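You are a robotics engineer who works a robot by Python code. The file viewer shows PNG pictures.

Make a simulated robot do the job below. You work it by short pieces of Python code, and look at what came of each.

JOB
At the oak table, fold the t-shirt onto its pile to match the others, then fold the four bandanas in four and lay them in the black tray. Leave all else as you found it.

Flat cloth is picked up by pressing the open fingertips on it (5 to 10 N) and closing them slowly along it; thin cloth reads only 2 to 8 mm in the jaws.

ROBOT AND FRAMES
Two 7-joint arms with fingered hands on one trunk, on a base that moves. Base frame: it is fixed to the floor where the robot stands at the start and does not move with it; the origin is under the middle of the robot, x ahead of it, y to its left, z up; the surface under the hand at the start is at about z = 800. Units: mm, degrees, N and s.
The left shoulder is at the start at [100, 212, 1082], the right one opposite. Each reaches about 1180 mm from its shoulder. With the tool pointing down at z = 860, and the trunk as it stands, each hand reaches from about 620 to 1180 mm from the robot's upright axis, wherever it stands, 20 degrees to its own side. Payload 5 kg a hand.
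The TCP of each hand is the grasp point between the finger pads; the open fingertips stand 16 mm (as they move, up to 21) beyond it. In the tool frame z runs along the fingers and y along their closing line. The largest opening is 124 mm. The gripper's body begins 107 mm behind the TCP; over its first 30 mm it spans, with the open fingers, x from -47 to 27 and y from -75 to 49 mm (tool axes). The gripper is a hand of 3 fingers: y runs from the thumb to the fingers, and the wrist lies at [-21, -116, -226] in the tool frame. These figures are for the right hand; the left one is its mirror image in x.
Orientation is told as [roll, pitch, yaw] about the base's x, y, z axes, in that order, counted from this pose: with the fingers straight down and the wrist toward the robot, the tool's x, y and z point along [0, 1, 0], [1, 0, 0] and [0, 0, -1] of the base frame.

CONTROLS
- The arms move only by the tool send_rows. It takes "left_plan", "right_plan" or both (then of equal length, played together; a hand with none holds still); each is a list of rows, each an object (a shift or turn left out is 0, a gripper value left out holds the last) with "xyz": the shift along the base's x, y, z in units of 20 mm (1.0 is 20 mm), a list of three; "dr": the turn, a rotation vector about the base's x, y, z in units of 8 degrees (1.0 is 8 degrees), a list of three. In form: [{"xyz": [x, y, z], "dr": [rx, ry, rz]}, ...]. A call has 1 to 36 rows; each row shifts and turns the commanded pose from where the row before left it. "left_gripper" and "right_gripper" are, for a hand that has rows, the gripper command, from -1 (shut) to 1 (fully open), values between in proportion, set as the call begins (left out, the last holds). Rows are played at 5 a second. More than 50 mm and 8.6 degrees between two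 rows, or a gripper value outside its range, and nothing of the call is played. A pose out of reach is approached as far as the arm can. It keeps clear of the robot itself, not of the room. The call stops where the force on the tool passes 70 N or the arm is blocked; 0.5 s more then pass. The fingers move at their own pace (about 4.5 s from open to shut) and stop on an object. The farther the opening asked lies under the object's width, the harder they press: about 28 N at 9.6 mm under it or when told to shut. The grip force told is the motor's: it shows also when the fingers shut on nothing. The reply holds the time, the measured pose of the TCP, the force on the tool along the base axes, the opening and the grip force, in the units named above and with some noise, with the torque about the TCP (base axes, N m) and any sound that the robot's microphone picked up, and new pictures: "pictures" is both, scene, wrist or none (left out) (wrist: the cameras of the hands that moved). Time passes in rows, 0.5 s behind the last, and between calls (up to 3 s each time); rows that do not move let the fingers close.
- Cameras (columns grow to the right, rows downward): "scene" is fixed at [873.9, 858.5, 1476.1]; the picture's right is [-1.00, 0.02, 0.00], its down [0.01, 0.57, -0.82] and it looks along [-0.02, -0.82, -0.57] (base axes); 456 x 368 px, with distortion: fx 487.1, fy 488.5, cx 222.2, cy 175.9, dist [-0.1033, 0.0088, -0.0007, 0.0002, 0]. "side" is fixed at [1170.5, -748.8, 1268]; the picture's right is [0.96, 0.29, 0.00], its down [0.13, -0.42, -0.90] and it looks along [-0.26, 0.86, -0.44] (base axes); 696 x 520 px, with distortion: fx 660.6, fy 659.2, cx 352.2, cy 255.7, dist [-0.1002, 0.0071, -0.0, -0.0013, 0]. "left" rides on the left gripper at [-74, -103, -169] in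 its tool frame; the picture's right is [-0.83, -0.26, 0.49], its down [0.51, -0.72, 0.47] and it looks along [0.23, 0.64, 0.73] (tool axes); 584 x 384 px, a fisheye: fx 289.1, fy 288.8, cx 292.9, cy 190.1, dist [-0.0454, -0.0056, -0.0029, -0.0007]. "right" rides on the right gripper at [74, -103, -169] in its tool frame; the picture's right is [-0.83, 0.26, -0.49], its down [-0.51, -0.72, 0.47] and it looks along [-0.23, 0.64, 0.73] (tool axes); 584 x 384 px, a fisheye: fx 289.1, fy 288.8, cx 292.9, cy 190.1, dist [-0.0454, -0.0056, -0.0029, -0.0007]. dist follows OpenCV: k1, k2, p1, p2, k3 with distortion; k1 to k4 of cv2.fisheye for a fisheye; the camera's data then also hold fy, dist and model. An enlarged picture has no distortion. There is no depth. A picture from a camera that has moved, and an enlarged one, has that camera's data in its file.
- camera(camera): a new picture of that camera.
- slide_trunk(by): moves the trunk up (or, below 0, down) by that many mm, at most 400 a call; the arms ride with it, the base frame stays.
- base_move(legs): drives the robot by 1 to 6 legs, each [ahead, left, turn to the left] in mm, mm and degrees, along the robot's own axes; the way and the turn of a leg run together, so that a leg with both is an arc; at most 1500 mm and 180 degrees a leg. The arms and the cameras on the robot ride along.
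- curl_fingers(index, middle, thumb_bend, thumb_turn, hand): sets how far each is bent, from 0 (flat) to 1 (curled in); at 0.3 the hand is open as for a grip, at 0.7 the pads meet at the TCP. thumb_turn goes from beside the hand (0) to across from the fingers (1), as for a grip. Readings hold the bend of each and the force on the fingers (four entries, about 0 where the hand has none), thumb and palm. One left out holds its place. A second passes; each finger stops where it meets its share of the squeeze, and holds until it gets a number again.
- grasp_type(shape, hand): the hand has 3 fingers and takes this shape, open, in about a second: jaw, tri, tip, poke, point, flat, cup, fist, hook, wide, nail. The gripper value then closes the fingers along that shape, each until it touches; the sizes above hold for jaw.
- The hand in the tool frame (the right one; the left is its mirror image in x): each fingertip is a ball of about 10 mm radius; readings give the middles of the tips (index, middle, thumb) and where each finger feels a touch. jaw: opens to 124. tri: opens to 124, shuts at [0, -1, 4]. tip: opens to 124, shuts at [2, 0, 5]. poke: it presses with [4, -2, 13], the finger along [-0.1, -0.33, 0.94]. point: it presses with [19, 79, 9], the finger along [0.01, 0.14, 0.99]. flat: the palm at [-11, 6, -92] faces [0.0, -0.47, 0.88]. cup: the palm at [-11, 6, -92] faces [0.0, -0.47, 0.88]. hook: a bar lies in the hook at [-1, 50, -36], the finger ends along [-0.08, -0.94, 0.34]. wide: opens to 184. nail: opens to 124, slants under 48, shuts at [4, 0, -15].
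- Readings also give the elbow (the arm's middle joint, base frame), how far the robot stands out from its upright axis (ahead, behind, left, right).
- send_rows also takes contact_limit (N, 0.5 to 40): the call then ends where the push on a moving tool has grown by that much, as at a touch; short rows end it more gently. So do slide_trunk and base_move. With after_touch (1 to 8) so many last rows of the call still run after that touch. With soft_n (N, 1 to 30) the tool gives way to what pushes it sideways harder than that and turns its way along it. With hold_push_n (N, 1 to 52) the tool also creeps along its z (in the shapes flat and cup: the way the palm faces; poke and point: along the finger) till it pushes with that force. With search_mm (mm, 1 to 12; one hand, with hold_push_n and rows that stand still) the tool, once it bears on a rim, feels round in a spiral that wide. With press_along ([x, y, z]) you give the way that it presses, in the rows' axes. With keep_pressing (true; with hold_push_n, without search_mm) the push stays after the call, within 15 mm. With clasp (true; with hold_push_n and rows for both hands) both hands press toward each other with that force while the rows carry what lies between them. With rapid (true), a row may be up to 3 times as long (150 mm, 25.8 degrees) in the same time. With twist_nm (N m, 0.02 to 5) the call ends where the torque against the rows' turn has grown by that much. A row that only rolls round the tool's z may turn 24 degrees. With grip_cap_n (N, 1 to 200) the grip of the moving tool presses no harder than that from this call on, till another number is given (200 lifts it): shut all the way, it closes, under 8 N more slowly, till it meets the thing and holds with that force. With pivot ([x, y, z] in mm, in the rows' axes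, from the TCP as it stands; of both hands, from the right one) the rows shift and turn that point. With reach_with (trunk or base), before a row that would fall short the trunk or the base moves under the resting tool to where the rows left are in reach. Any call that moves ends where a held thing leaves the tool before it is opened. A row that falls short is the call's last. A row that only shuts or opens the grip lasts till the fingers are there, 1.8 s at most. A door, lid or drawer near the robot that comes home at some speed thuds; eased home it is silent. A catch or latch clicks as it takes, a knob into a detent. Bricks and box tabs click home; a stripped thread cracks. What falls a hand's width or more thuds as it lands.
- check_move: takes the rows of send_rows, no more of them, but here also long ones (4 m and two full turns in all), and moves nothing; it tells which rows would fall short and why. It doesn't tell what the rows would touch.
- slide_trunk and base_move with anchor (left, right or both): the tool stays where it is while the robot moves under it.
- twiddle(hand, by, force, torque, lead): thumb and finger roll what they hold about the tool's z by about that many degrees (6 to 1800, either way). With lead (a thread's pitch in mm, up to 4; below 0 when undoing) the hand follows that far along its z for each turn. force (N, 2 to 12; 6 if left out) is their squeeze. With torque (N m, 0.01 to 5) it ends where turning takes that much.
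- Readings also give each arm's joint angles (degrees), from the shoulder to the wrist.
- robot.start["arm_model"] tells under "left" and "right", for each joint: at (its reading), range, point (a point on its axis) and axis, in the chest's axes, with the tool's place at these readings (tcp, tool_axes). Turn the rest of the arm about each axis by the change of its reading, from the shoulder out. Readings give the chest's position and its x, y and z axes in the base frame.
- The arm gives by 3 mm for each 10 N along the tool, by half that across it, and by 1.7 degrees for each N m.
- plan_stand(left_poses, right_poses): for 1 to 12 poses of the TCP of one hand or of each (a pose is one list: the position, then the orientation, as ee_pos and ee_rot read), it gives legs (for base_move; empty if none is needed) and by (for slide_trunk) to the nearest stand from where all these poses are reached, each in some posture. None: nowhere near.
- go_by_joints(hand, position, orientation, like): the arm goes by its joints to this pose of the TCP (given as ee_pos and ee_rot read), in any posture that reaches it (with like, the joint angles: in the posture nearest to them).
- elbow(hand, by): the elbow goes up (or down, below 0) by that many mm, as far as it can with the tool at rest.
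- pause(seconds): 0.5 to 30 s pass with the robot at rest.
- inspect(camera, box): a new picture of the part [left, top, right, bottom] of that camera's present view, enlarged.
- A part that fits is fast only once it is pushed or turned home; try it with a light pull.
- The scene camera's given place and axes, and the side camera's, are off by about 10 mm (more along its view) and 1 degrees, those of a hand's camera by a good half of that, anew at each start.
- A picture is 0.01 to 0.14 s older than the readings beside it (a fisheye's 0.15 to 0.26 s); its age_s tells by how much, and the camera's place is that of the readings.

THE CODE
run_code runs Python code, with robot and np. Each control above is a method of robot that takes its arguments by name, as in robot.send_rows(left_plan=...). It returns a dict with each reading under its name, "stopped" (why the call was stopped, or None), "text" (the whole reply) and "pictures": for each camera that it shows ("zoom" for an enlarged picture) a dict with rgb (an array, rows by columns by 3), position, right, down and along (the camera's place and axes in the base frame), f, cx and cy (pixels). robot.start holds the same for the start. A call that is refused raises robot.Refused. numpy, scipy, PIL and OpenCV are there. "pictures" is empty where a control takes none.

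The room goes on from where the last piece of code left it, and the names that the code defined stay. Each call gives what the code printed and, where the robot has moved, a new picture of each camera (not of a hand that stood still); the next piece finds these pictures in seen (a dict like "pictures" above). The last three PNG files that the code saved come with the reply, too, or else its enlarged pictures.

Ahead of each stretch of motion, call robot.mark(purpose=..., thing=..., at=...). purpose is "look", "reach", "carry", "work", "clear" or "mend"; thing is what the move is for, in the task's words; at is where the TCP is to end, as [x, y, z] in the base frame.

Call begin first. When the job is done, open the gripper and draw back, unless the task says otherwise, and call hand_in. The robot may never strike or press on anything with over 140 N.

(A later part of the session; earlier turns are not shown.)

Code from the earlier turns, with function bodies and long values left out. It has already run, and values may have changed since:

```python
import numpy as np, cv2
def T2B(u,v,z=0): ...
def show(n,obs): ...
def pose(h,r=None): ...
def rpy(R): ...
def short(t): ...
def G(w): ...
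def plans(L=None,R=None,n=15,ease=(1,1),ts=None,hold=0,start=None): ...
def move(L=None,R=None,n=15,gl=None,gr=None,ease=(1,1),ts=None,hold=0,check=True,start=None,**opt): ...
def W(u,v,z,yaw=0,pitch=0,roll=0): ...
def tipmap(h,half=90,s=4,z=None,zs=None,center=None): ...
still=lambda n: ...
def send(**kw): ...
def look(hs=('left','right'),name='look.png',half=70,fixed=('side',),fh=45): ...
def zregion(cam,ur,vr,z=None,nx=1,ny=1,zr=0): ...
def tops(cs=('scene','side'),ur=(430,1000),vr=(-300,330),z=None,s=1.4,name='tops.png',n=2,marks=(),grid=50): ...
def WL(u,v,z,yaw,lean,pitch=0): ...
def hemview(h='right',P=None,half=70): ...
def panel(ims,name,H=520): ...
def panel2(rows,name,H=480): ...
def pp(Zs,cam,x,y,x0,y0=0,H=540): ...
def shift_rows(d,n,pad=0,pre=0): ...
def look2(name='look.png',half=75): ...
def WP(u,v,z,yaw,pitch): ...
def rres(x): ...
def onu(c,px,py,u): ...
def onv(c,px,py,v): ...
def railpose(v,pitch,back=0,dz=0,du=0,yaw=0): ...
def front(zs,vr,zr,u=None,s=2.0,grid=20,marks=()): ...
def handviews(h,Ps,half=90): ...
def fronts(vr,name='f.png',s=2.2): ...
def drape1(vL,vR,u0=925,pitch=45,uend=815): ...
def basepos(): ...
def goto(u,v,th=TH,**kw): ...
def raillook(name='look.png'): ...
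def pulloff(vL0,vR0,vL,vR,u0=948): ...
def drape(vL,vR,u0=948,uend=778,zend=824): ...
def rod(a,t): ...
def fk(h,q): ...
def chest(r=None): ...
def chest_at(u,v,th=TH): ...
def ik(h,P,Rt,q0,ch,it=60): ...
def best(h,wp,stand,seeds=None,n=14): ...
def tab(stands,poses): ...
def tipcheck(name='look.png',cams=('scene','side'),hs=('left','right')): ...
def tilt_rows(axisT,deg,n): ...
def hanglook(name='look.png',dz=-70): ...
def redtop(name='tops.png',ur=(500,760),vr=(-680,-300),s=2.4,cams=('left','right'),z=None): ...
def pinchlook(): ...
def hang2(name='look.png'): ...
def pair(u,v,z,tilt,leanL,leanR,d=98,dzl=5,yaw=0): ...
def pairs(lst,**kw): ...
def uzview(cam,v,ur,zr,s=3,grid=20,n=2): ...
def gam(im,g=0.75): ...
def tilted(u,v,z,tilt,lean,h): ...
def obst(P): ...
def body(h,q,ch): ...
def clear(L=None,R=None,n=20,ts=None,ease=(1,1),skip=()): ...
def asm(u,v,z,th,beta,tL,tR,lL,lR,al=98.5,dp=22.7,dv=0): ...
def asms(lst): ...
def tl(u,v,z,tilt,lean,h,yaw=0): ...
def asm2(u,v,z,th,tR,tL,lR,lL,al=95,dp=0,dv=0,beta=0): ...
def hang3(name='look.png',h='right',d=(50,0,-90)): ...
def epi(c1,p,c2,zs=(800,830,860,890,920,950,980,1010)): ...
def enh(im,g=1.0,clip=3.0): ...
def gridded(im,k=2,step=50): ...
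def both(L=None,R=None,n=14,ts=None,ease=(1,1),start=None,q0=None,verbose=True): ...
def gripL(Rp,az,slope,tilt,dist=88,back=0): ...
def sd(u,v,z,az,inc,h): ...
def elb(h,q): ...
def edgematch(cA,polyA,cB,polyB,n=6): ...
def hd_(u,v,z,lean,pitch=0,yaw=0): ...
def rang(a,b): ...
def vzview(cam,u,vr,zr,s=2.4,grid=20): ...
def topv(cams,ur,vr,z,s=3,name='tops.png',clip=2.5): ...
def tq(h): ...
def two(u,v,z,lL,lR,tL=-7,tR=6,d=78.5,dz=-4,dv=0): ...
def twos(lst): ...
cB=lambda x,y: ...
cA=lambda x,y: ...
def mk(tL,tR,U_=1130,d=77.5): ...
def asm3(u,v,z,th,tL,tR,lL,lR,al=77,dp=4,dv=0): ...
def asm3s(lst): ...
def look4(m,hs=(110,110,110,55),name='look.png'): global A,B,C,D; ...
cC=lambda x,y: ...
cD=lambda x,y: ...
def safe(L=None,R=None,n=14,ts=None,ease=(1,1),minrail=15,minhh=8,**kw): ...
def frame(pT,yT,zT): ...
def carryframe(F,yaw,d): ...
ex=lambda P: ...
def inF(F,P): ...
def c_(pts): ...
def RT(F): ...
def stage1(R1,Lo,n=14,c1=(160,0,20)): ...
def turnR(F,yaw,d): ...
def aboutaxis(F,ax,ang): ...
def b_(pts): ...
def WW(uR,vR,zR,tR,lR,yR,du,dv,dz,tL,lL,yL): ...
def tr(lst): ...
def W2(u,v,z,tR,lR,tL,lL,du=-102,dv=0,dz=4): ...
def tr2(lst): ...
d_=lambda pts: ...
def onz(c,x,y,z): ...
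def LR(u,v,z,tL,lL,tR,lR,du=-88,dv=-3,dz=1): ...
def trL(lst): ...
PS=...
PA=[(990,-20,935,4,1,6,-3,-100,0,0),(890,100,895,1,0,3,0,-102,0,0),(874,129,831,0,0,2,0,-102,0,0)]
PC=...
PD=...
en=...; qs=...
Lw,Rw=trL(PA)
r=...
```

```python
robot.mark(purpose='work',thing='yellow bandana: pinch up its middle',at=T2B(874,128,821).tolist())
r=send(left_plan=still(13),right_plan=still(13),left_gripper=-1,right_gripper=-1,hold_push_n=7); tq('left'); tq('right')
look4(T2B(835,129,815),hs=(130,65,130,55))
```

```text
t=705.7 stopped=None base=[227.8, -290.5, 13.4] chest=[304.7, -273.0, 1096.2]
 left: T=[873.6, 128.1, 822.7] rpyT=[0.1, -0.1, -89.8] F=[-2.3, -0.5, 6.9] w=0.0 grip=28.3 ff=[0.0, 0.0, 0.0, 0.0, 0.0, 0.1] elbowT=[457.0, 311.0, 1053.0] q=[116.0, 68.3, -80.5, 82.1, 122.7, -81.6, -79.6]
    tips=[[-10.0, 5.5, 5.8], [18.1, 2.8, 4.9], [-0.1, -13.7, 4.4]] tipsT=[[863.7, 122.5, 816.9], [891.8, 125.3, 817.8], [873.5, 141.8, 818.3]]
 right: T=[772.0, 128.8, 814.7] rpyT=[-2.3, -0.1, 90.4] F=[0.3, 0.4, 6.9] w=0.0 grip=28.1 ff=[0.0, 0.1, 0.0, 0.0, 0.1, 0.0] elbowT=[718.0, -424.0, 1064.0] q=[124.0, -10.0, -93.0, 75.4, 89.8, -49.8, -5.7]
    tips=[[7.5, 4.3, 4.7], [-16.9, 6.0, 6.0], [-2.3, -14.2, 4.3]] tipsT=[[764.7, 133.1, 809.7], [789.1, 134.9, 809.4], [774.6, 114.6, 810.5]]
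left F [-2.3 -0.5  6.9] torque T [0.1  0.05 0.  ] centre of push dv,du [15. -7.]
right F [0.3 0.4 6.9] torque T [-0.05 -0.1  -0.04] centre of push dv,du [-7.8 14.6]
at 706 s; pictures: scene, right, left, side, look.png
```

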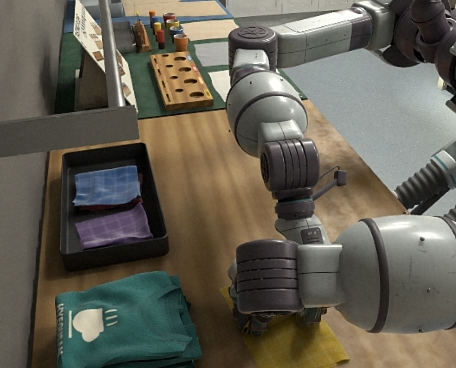

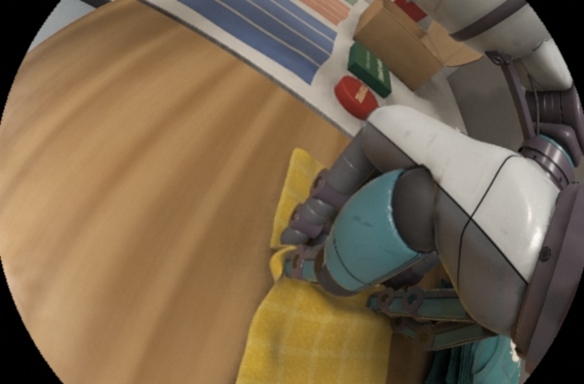

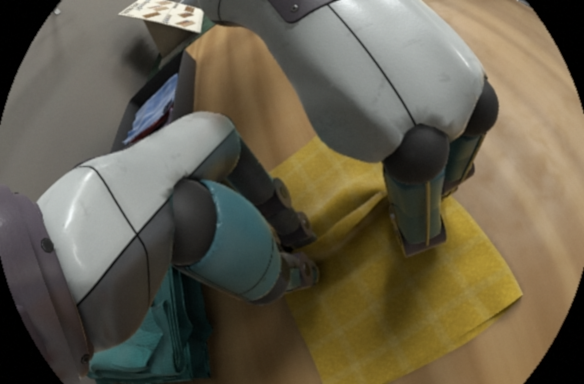

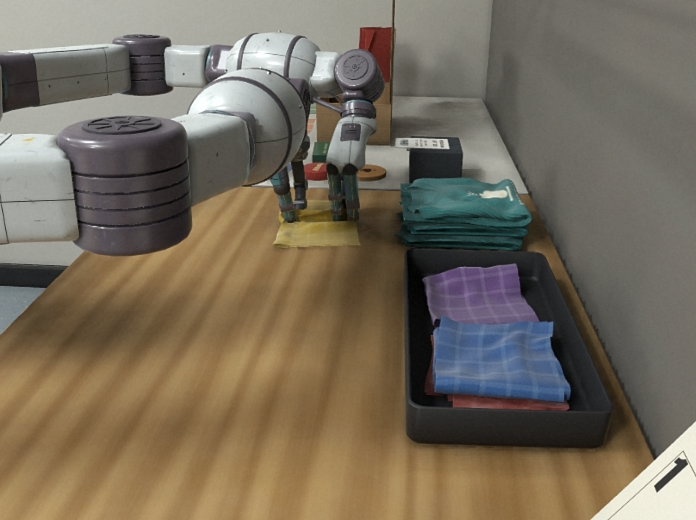

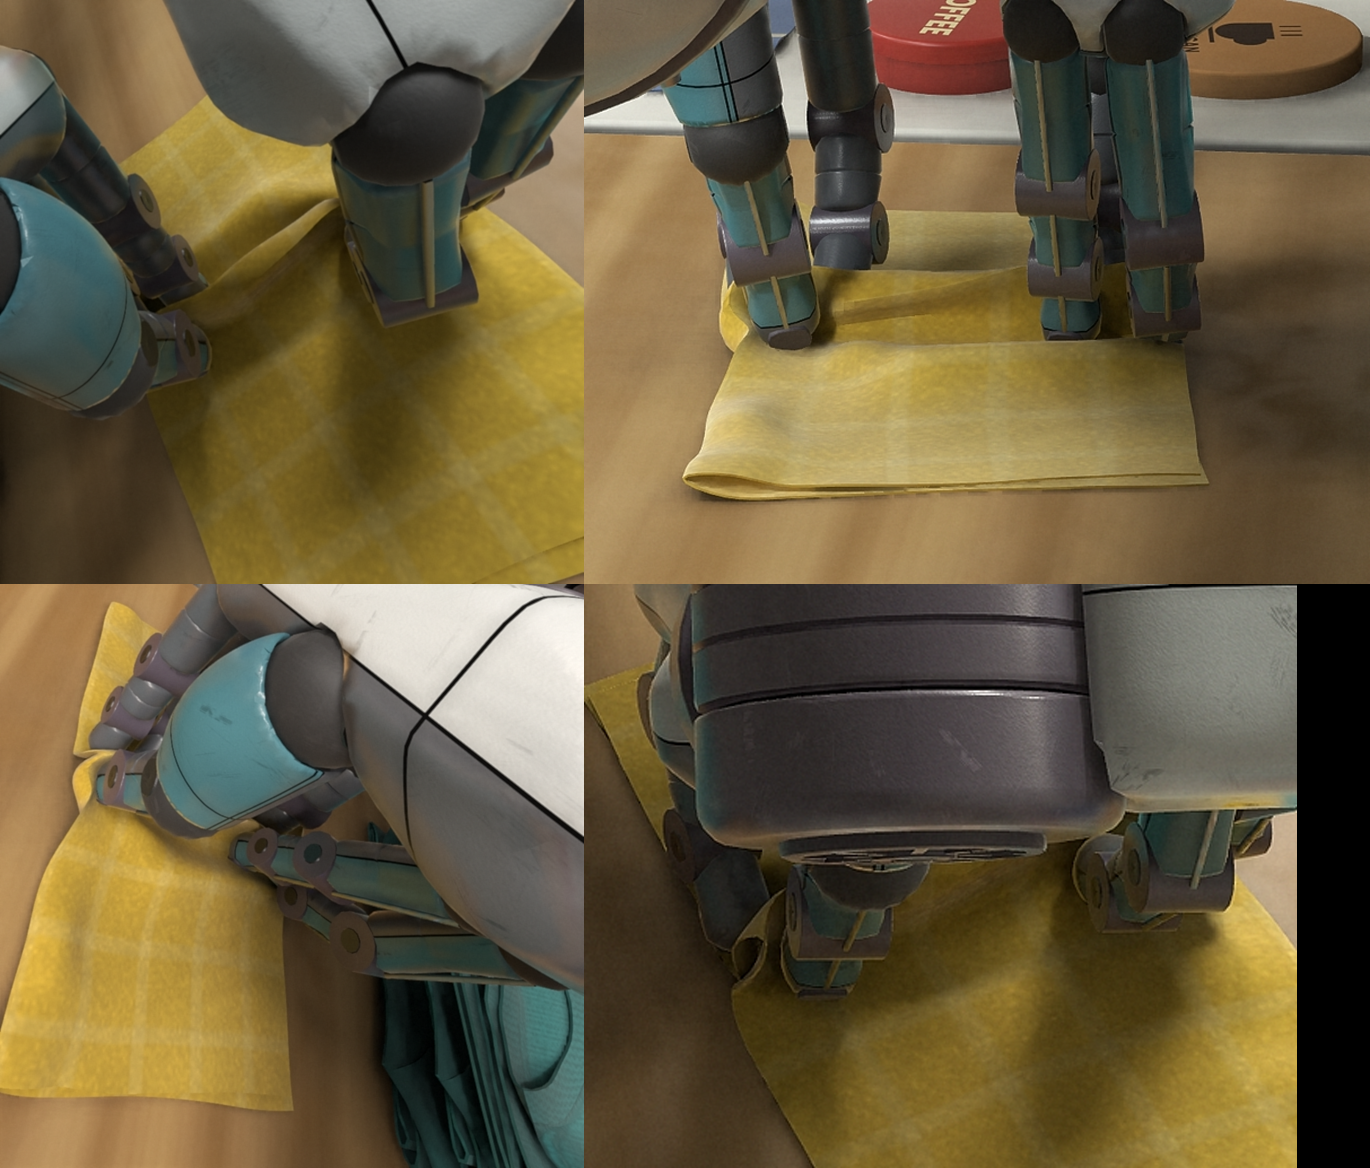

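```python
Lw,Rw=trL([(874,126,872,0,0,2,0,-101,0.5,-2)])
robot.mark(purpose='work',thing='yellow bandana: second fold, by lifting its middle',at=T2B(880,110,935).tolist())
r=safe(Lw,Rw,n=7,ease=(1,0))
look4(T2B(835,126,840),hs=(130,65,130,55))
```

```text
>> ["left joints allow a turn about the tool's z of: [100.0, -80.0]", "right joints allow a turn about the tool's z of: [90.0, -50.0]"]
t=707.6 stopped=None base=[227.8, -290.5, 13.4] chest=[305.8, -272.3, 1096.8]
 left: T=[874.1, 126.5, 873.3] rpyT=[0.0, -0.3, -89.8] F=[-2.2, -1.0, -0.2] w=0.0 grip=27.4 ff=[0.1, 0.1, 0.0, 0.1, 0.1, 0.0] elbowT=[458.0, 310.0, 1065.0] q=[118.5, 68.3, -77.8, 82.5, 122.7, -85.5, -76.3]
    tips=[[-10.0, 5.5, 5.8], [17.6, 1.9, 4.9], [-1.0, -12.8, 4.9]] tipsT=[[864.1, 120.9, 867.5], [891.7, 124.6, 868.4], [873.0, 139.2, 868.3]]
 right: T=[773.6, 126.8, 865.0] rpyT=[-1.7, -0.1, 89.9] F=[1.4, 0.8, 0.0] w=0.0 grip=27.7 ff=[0.1, 0.1, 0.0, 0.0, 0.1, 0.0] elbowT=[720.0, -427.0, 1091.0] q=[126.9, -9.7, -90.1, 75.8, 92.2, -52.8, -5.2]
    tips=[[8.8, 4.1, 5.2], [-16.9, 6.0, 6.0], [-2.0, -14.7, 4.2]] tipsT=[[765.0, 130.9, 859.5], [790.7, 132.8, 859.5], [775.7, 112.1, 860.8]]
at 708 s; pictures: scene, right, left, side, look.png
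```

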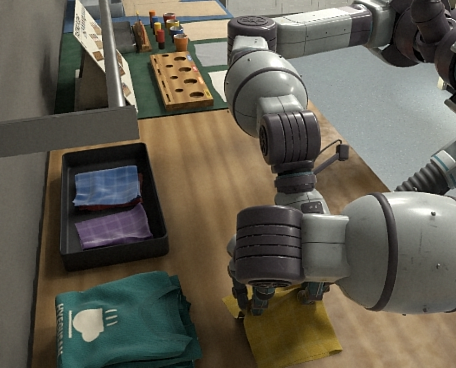

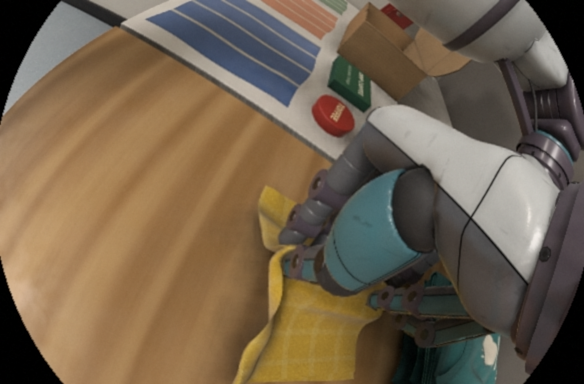

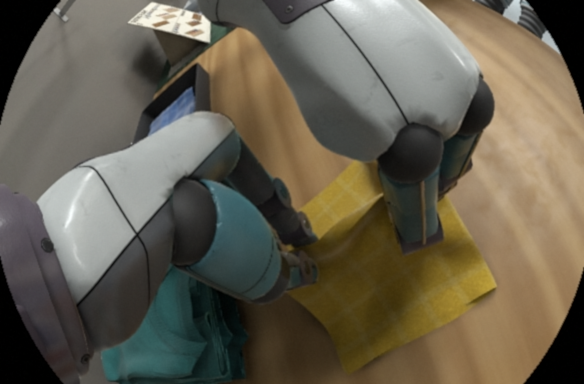

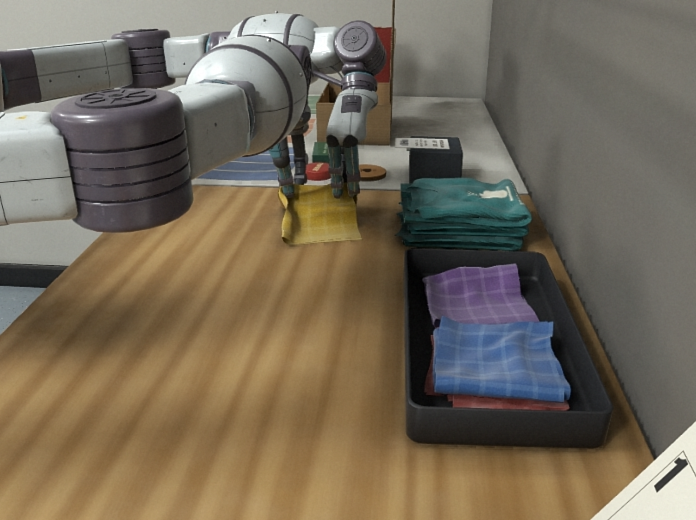

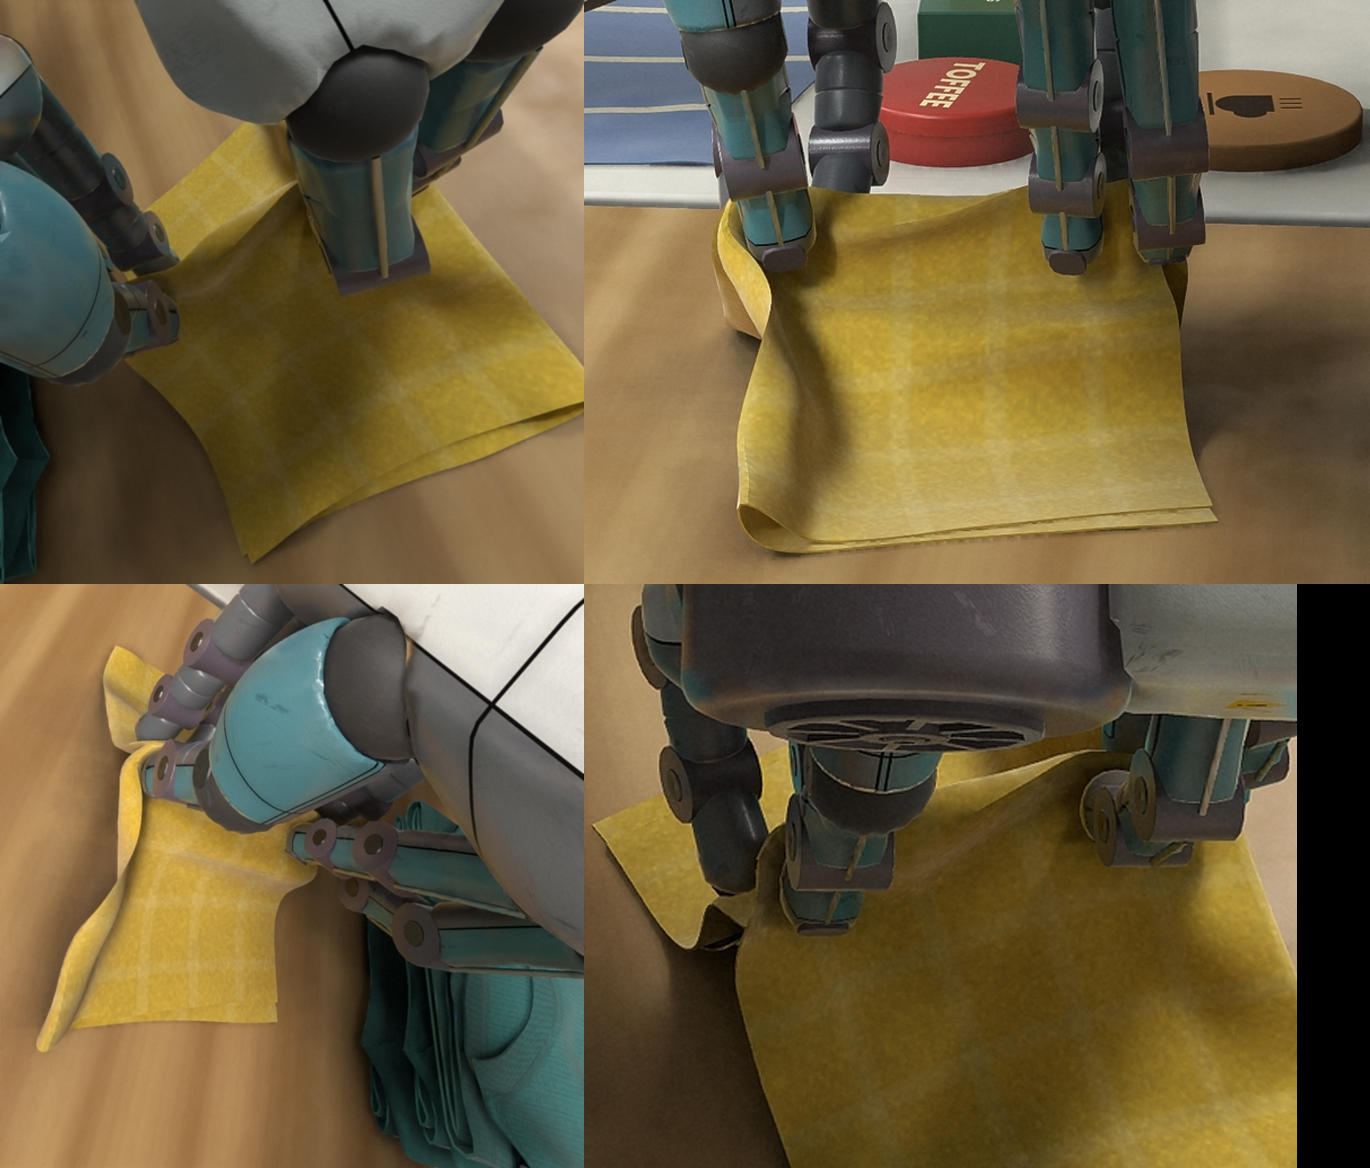

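```python
PC=[(880,112,935,0,0,2,0,-100,0.5,-2),(935,-40,988,3,0,5,0,-99.5,1,-2),(1040,-215,990,7,6,8,0,-99.5,4,-1),(1130,-318,980,10,13,11,3,-99.5,6,0),(1136,-334,964,10,15,12,6,-99.5,6,0)]
Lw,Rw=trL(PC); both(Lw,Rw,n=22)
robot.mark(purpose='carry',thing='yellow bandana to the black tray',at=T2B(1136,-135,868).tolist())
r=safe(Lw,Rw,n=24,hold=2,ease=(0,1))
look4(T2B(1090,-335,890),hs=(130,100,130,55))
```

```text
hand-hand (19, 'palm', 'palm', 15) margin {'left': 25, 'right': 13} err {'left': np.float64(0.0), 'right': np.float64(0.0)} {'l:rail': (30, 'wrist', 13), 'r:rail': (34, 'wrist', 18)}
>> ["left joints allow a turn about the tool's z of: [20.0, -90.0]", "right joints allow a turn about the tool's z of: [120.0, -120.0]"]
t=712.9 stopped=None base=[227.8, -290.4, 13.4] chest=[305.8, -272.0, 1096.7]
 left: T=[1136.0, -333.9, 969.0] rpyT=[10.2, -14.7, -92.8] F=[-2.6, -0.3, 1.4] w=0.0 grip=27.9 ff=[0.0, 0.1, 0.0, 0.0, 0.1, 0.0] elbowT=[718.0, -6.0, 1082.0] q=[124.4, 17.7, -72.0, 45.4, 120.7, -71.9, -72.2]
    tips=[[-10.0, 5.5, 5.8], [17.6, 1.9, 4.9], [-1.0, -12.8, 4.9]] tipsT=[[1126.9, -340.7, 963.2], [1154.1, -337.1, 967.8], [1136.4, -322.8, 960.9]]
 right: T=[1036.6, -328.6, 964.3] rpyT=[-11.9, 6.3, 88.5] F=[1.4, 0.7, -0.6] w=0.0 grip=28.2 ff=[0.0, 0.1, 0.0, 0.0, 0.0, 0.0] elbowT=[699.0, -725.0, 1118.0] q=[129.8, 26.5, -81.4, 75.2, 102.5, -70.3, -44.7]
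    tips=[[8.8, 4.1, 5.2], [-16.9, 6.0, 6.0], [-2.0, -14.7, 4.2]] tipsT=[[1029.2, -325.1, 957.0], [1054.5, -323.4, 961.3], [1039.0, -343.7, 962.2]]
at 713 s; pictures: scene, right, left, side, look.png
```

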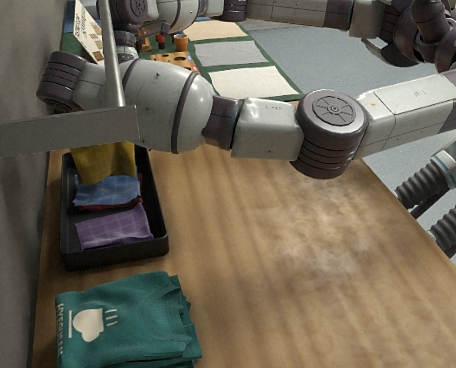

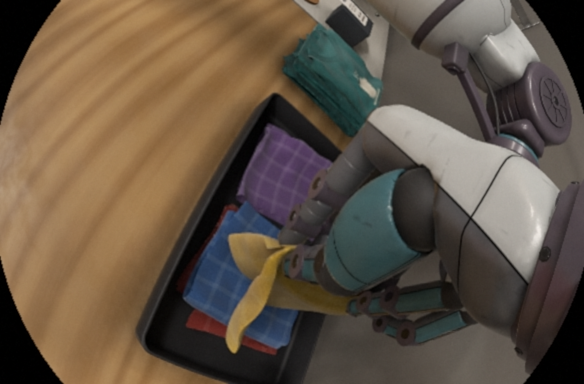

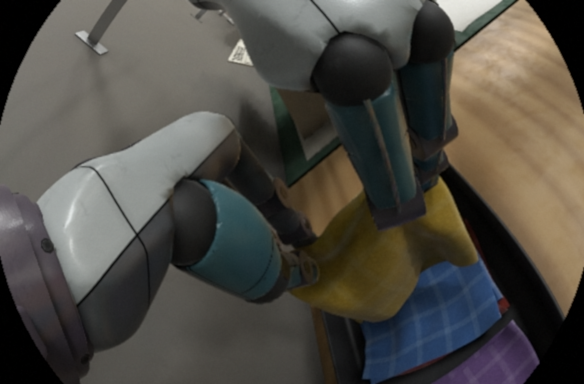

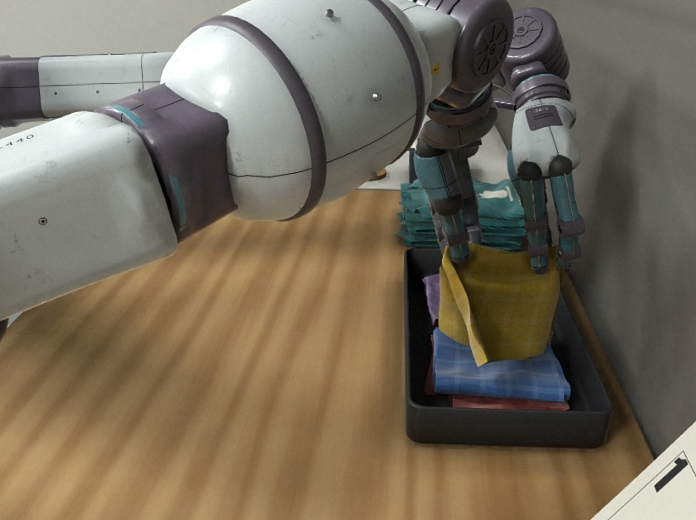

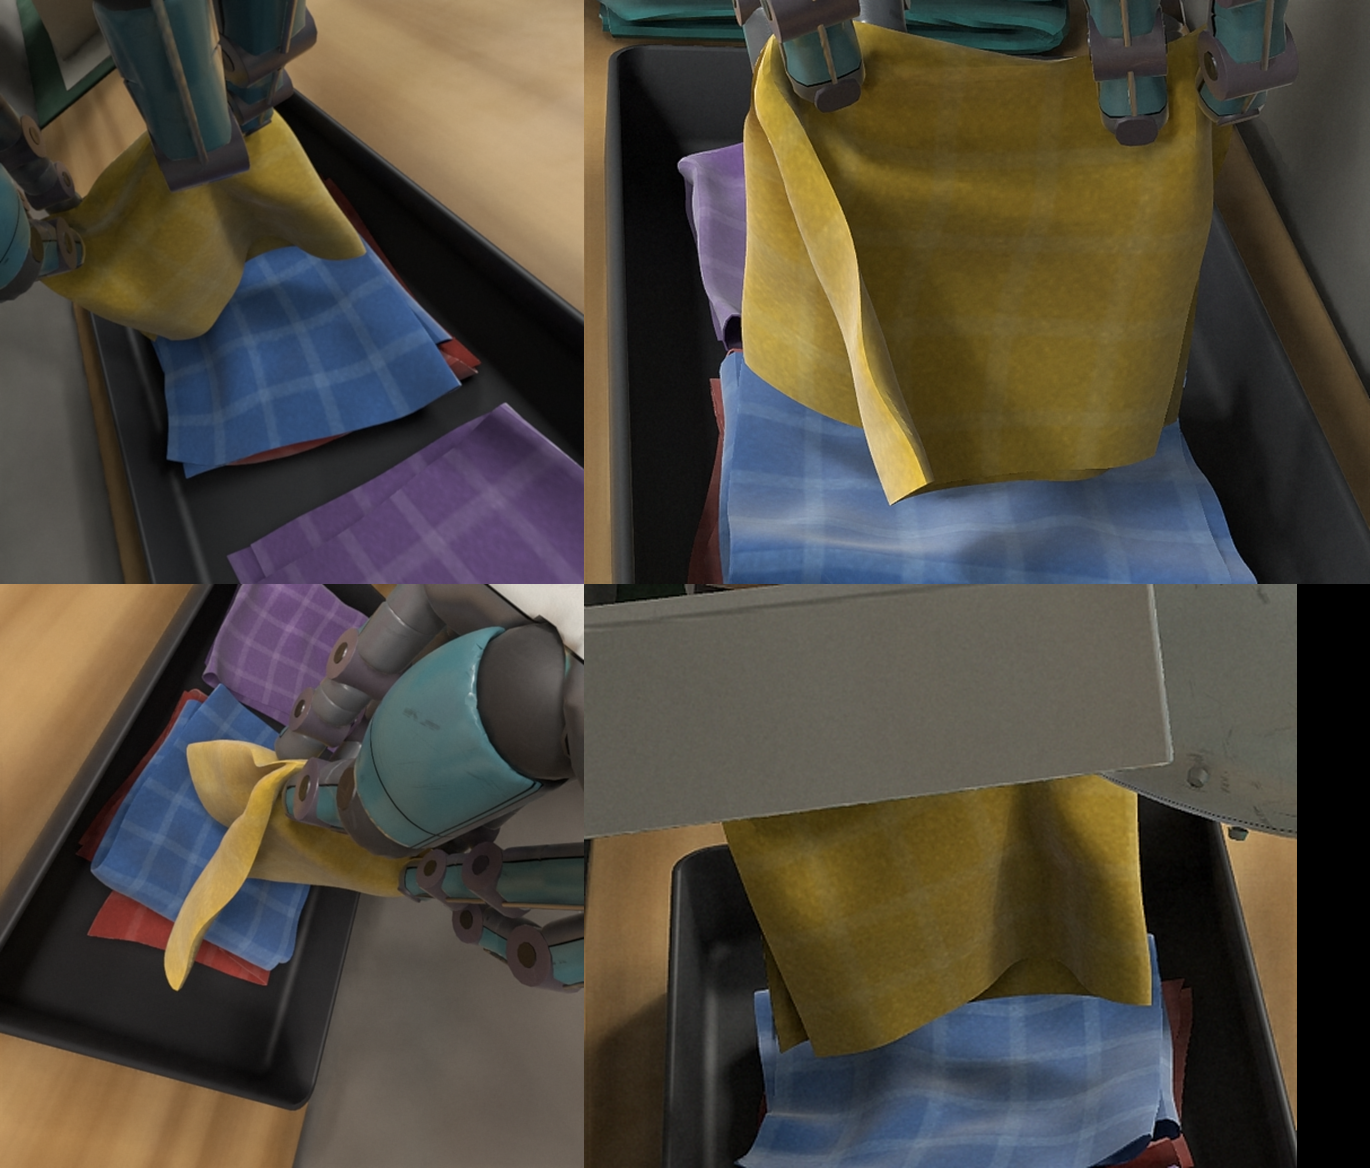

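```python
show('left wing near',[cA(367,258),cD(1151,1005),cC(745,368),cB(187,742)])
show('left wing far outer',[cA(200,338),cD(818,1057)]); show('left wing far inner',[cC(1177,420),cD(781,1052)])
show('wave',[cA(246,262),cD(985,990)]); show('scroll tip',[cC(891,504),cB(177,990)])
for z in (845,855): print(onz(*cC(1157,457),z))
```

```text
left wing near [1026.7 -305.7  842.9] [3.  2.4 1.6 3.6]
left wing far outer [1138.5 -312.5  835.7] [6.3 6.3]
left wing far inner [1158.3 -320.1  838.6] [1.2 1.2]
wave [1083.2 -333.7  843.4] [0.5 0.5]
scroll tip [1061.  -423.7  876.2] [2.1 2.1]
[1146.9 -350.3  845. ]
[1142.8 -365.4  855. ]
at 713 s; pictures: none, as the robot has not moved
```

```python
PD=[(1136,-325,954,10,17,12,10,-99,5,0),(1136,-282,944,10,21,12,16,-99,4,0),(1137,-243,930,10,25,12,22,-99,3,0),(1137,-203,908,9,28,11,27,-99,2,0),(1138,-168,886,9,30,11,30,-99,0,0),(1138,-148,872,9,30,11,30,-99,0,-1)]
Lw,Rw=trL(PD); both(Lw,Rw,n=20)
robot.mark(purpose='carry',thing='yellow bandana: lay it on the purple one in the tray',at=T2B(1138,-137,868).tolist())
r=safe(Lw,Rw,n=24,hold=1)
look4(T2B(1090,-195,845),hs=(130,90,130,55))
```

```text
hand-hand (20, 'palm', 'palm', 19) margin {'left': 28, 'right': 19} err {'left': np.float64(0.0), 'right': np.float64(0.1)} {'l:wall': (57, 'wrist', 18), 'l:tray': (27, 'thumb', 19), 'l:pile': (56, 'cam', 19), 'r:rail': (45, 'wrist', 0), 'r:table': (55, 'fing', 19), 'r:tray': (15, 'fing', 19)}
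>> ["left joints allow a turn about the tool's z of: [0.0, -80.0]", "right joints allow a turn about the tool's z of: [80.0, -30.0]"]
t=719.1 stopped=None base=[227.8, -290.5, 13.4] chest=[305.8, -272.2, 1096.7]
 left: T=[1137.9, -147.6, 877.1] rpyT=[10.4, -29.4, -95.2] F=[-2.9, -1.1, 1.4] w=0.0 grip=27.7 ff=[0.1, 0.1, 0.0, 0.0, 0.0, 0.0] elbowT=[695.0, 49.0, 1013.0] q=[114.9, 24.3, -61.4, 30.0, 131.0, -85.5, -95.2]
    tips=[[-8.9, 6.1, 5.5], [17.6, 1.9, 4.9], [-1.6, -11.5, 4.5]] tipsT=[[1129.4, -155.6, 874.0], [1155.8, -151.7, 876.6], [1137.8, -139.8, 867.3]]
 right: T=[1038.9, -147.9, 870.0] rpyT=[-12.8, 29.1, 83.8] F=[2.0, 0.8, -0.6] w=0.0 grip=28.2 ff=[0.1, 0.0, 0.1, 0.0, 0.0, 0.1] elbowT=[729.0, -478.0, 1120.0] q=[130.7, -3.5, -93.4, 51.3, 90.9, -77.6, -35.3]
    tips=[[8.8, 4.1, 5.2], [-16.9, 6.0, 6.0], [-2.0, -14.7, 4.2]] tipsT=[[1031.5, -146.9, 861.9], [1057.1, -145.6, 865.2], [1040.2, -162.7, 874.0]]
at 720 s; pictures: scene, right, left, side, look.png
```

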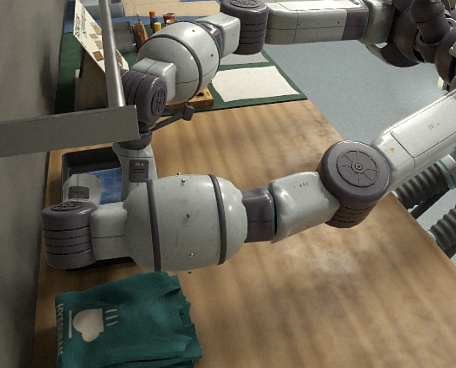

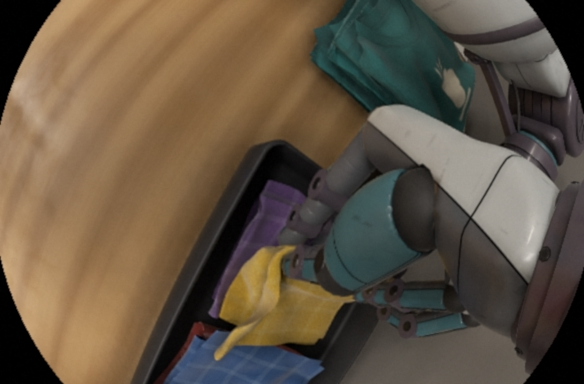

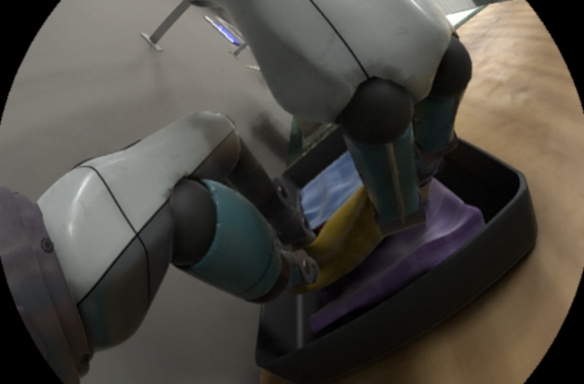

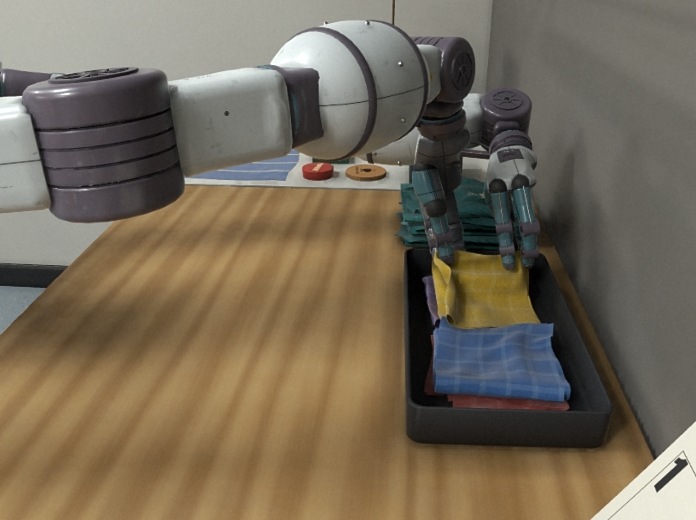

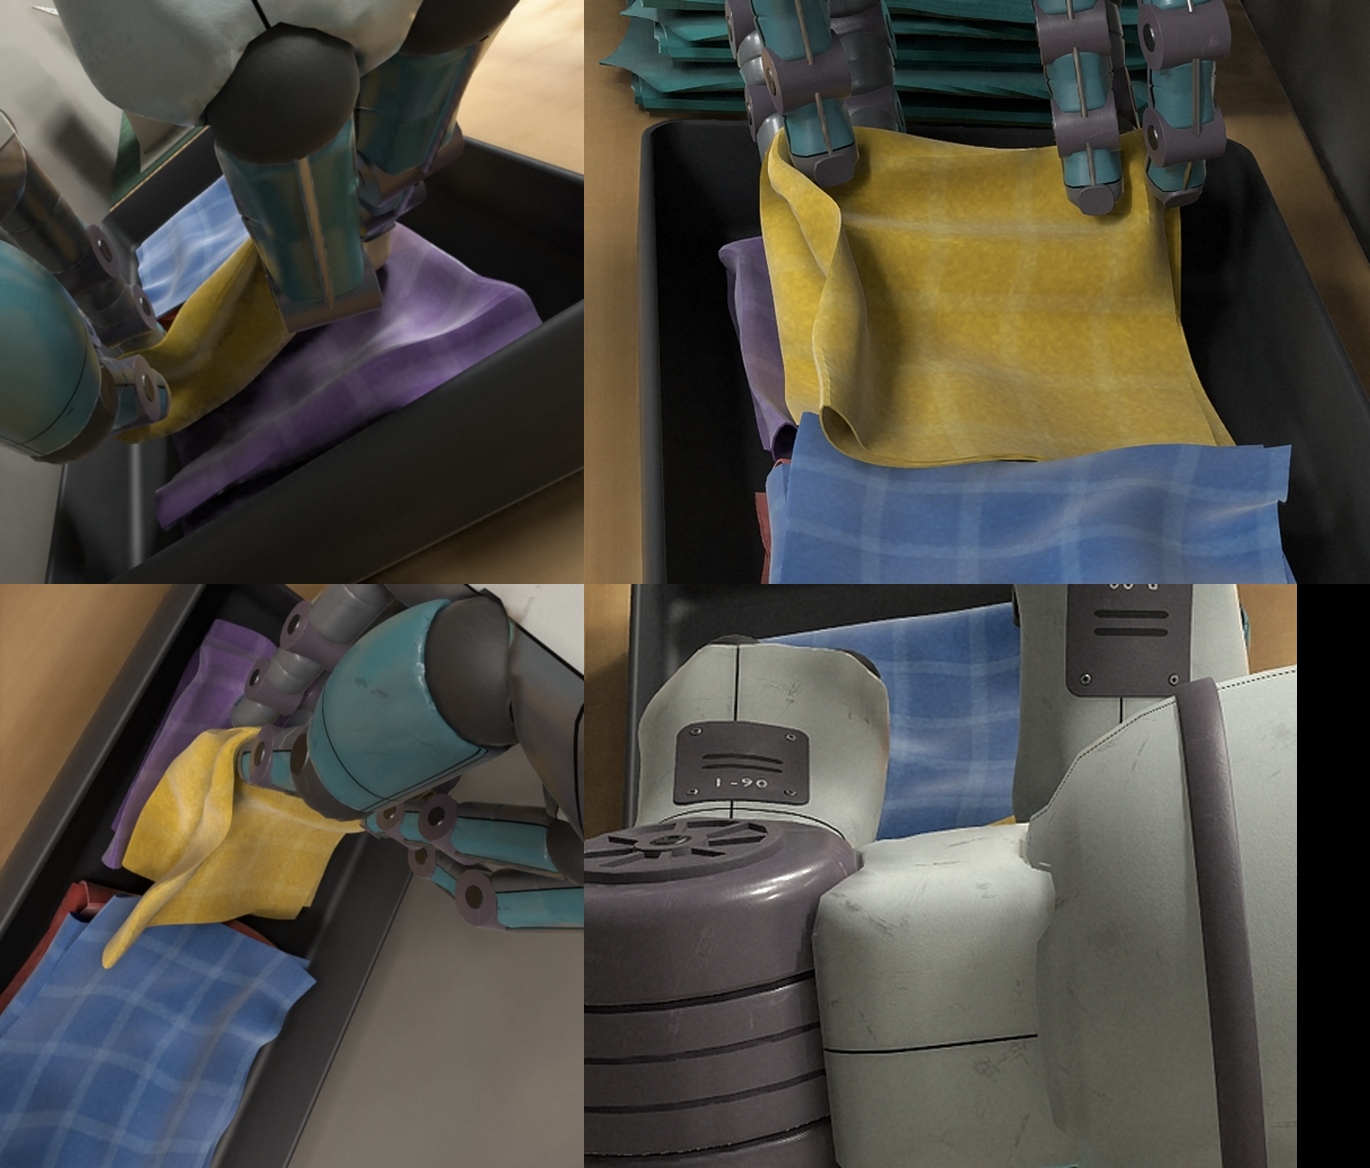

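```python
import inspect as _i
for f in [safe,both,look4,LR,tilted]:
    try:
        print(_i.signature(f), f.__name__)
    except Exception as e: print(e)
try:
    print(PS)
except Exception as e: print(e)
print(pose('left'),pose('right'))
```

```text
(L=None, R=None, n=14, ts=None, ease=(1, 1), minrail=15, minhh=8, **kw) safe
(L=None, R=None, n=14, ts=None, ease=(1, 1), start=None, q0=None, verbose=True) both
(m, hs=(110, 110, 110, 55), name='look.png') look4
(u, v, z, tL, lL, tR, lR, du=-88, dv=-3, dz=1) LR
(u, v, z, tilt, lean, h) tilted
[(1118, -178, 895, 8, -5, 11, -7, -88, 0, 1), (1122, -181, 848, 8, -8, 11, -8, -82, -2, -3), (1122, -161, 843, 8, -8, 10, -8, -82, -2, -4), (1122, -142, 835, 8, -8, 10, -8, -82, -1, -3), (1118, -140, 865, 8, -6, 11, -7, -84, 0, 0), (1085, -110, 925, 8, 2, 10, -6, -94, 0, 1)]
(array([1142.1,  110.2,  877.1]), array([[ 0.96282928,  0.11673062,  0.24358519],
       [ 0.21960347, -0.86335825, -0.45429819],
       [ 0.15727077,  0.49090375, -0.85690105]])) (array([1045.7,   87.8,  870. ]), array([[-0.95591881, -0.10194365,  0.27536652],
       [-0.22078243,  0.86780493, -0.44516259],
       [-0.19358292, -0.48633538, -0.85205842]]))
at 720 s; pictures: none, as the robot has not moved
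```

```python
m=T2B(1090,-190,850) if True else None
print(m)
look4(m,(150,150,170,170))
r=robot.inspect(camera='scene',box=[0,0,456,368]) if False else None
```

```text
[1104.90722371   58.13799956  850.        ]
at 723 s; pictures: look.png
```

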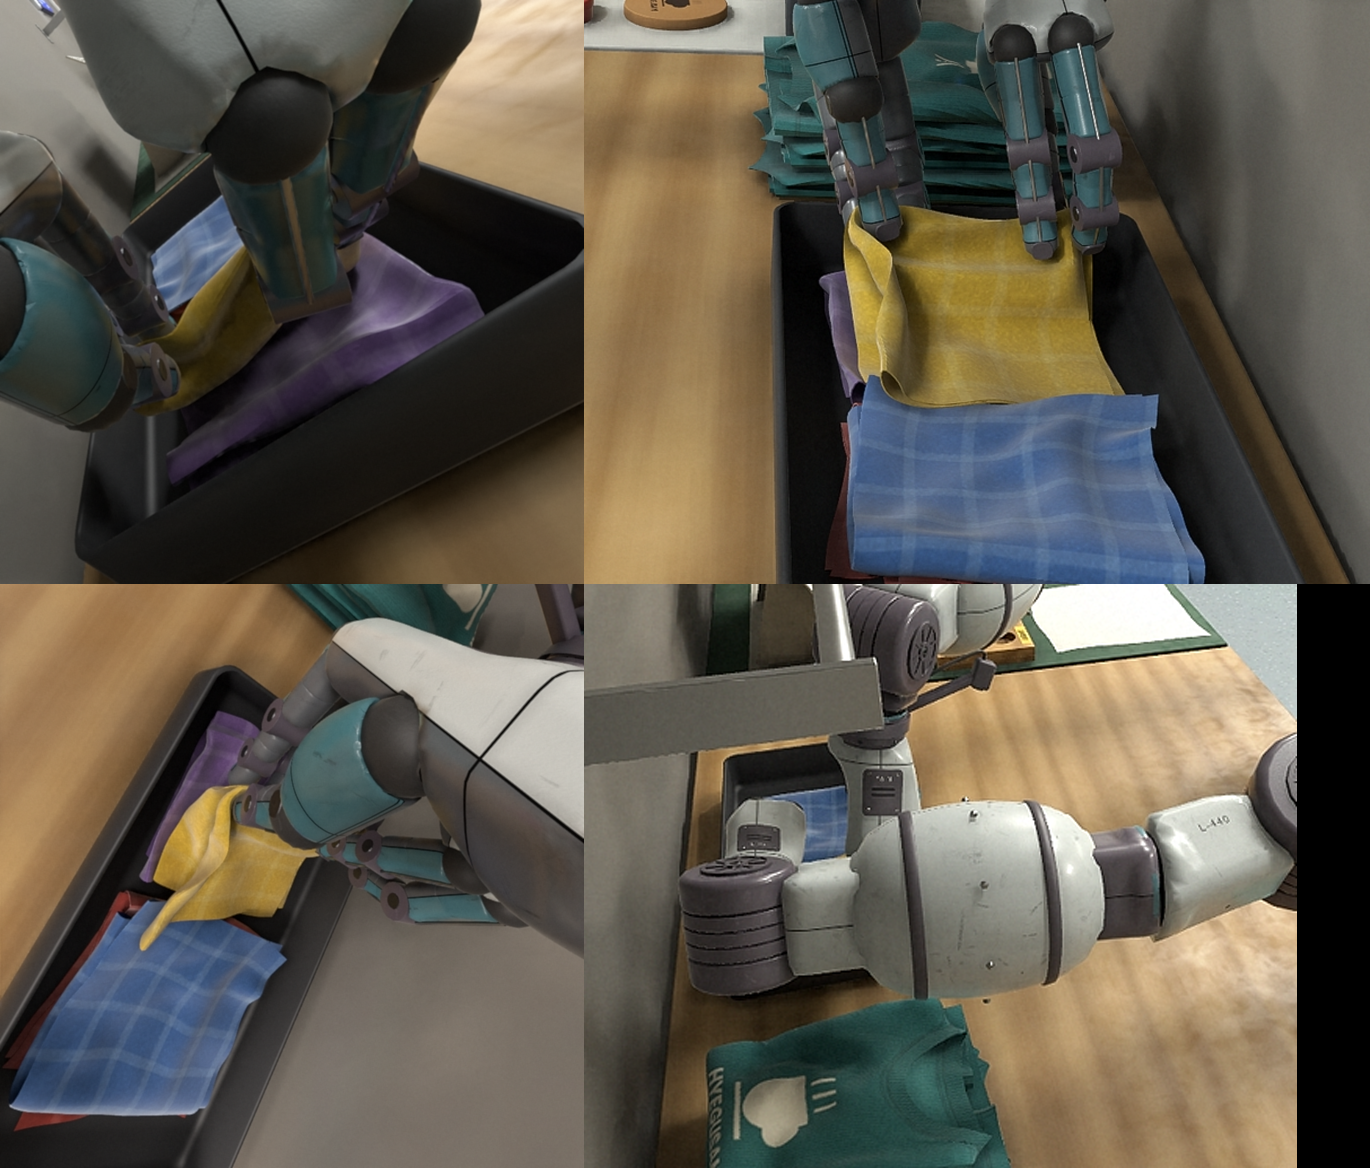

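```python
L,R=trL([(1138,-128,866,9,29,11,29,-99,0,-1)])
print(both(L,R,n=6))
robot.mark(purpose='carry',thing='yellow bandana',at=[float(x) for x in T2B(1138,-128,871)])
r=safe(L,R,n=6)
m=T2B(1090,-180,850)
look4(m,(130,130,150,170))
```

```text
hand-hand (20, 'palm', 'palm', 5) margin {'left': 25, 'right': 17} err {'left': np.float64(0.0), 'right': np.float64(0.0)} {'l:wall': (58, 'wrist', 0), 'l:tray': (12, 'thumb', 5), 'l:pile': (52, 'thumbbase', 5), 'r:table': (49, 'fing', 5), 'r:tray': (5, 'fing', 5)}
({'left': array([115.26542498,  24.37779364, -61.72123567,  27.48517578,
       130.6120183 , -87.12964875, -96.74321058]), 'right': array([130.14317822,  -5.86503274, -93.1786716 ,  48.32543572,
        91.0204987 , -77.0259146 , -35.88019383])}, {'left': (array([1137.85425384,  129.28919916,  871.        ]), array([[ 0.96276027,  0.12133215,  0.24160128],
       [ 0.22050154, -0.86947685, -0.44202837],
       [ 0.15643447,  0.47884081, -0.86385169]])), 'right': (array([1041.35289561,  107.18743768,  865.        ]), array([[-0.95685209, -0.10508766,  0.27090713],
       [-0.21914838,  0.87319733, -0.43531644],
       [-0.190809  , -0.4759023 , -0.85855048]]))})
>> ["left joints allow a turn about the tool's z of: [0.0, -80.0]", "right joints allow a turn about the tool's z of: [80.0, -20.0]"]
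t=724.8 stopped=None base=[227.8, -290.4, 13.4] chest=[305.8, -271.9, 1096.6]
 left: T=[1137.9, -128.1, 870.4] rpyT=[10.5, -28.9, -95.2] F=[-3.3, -1.0, 1.8] w=0.0 grip=28.3 ff=[0.0, 0.1, 0.1, 0.0, 0.1, 0.0] elbowT=[695.0, 48.0, 1016.0] q=[115.2, 24.2, -61.2, 27.0, 130.4, -87.4, -97.1]
    tips=[[-8.9, 6.1, 5.5], [17.6, 1.9, 4.9], [-1.6, -11.5, 4.5]] tipsT=[[1129.4, -136.1, 867.2], [1155.8, -132.2, 869.9], [1137.9, -120.3, 860.7]]
 right: T=[1039.1, -126.9, 865.9] rpyT=[-12.3, 28.5, 84.2] F=[2.2, 0.9, -0.8] w=0.0 grip=27.4 ff=[0.1, 0.0, 0.0, 0.0, 0.1, 0.1] elbowT=[725.0, -455.0, 1118.0] q=[130.5, -6.2, -93.9, 47.7, 92.1, -76.9, -36.3]
    tips=[[8.8, 4.1, 5.2], [-16.9, 6.0, 6.0], [-2.0, -14.7, 4.2]] tipsT=[[1031.7, -125.8, 857.8], [1057.2, -124.5, 861.0], [1040.5, -141.8, 869.7]]
at 725 s; pictures: scene, right, left, side, look.png
```

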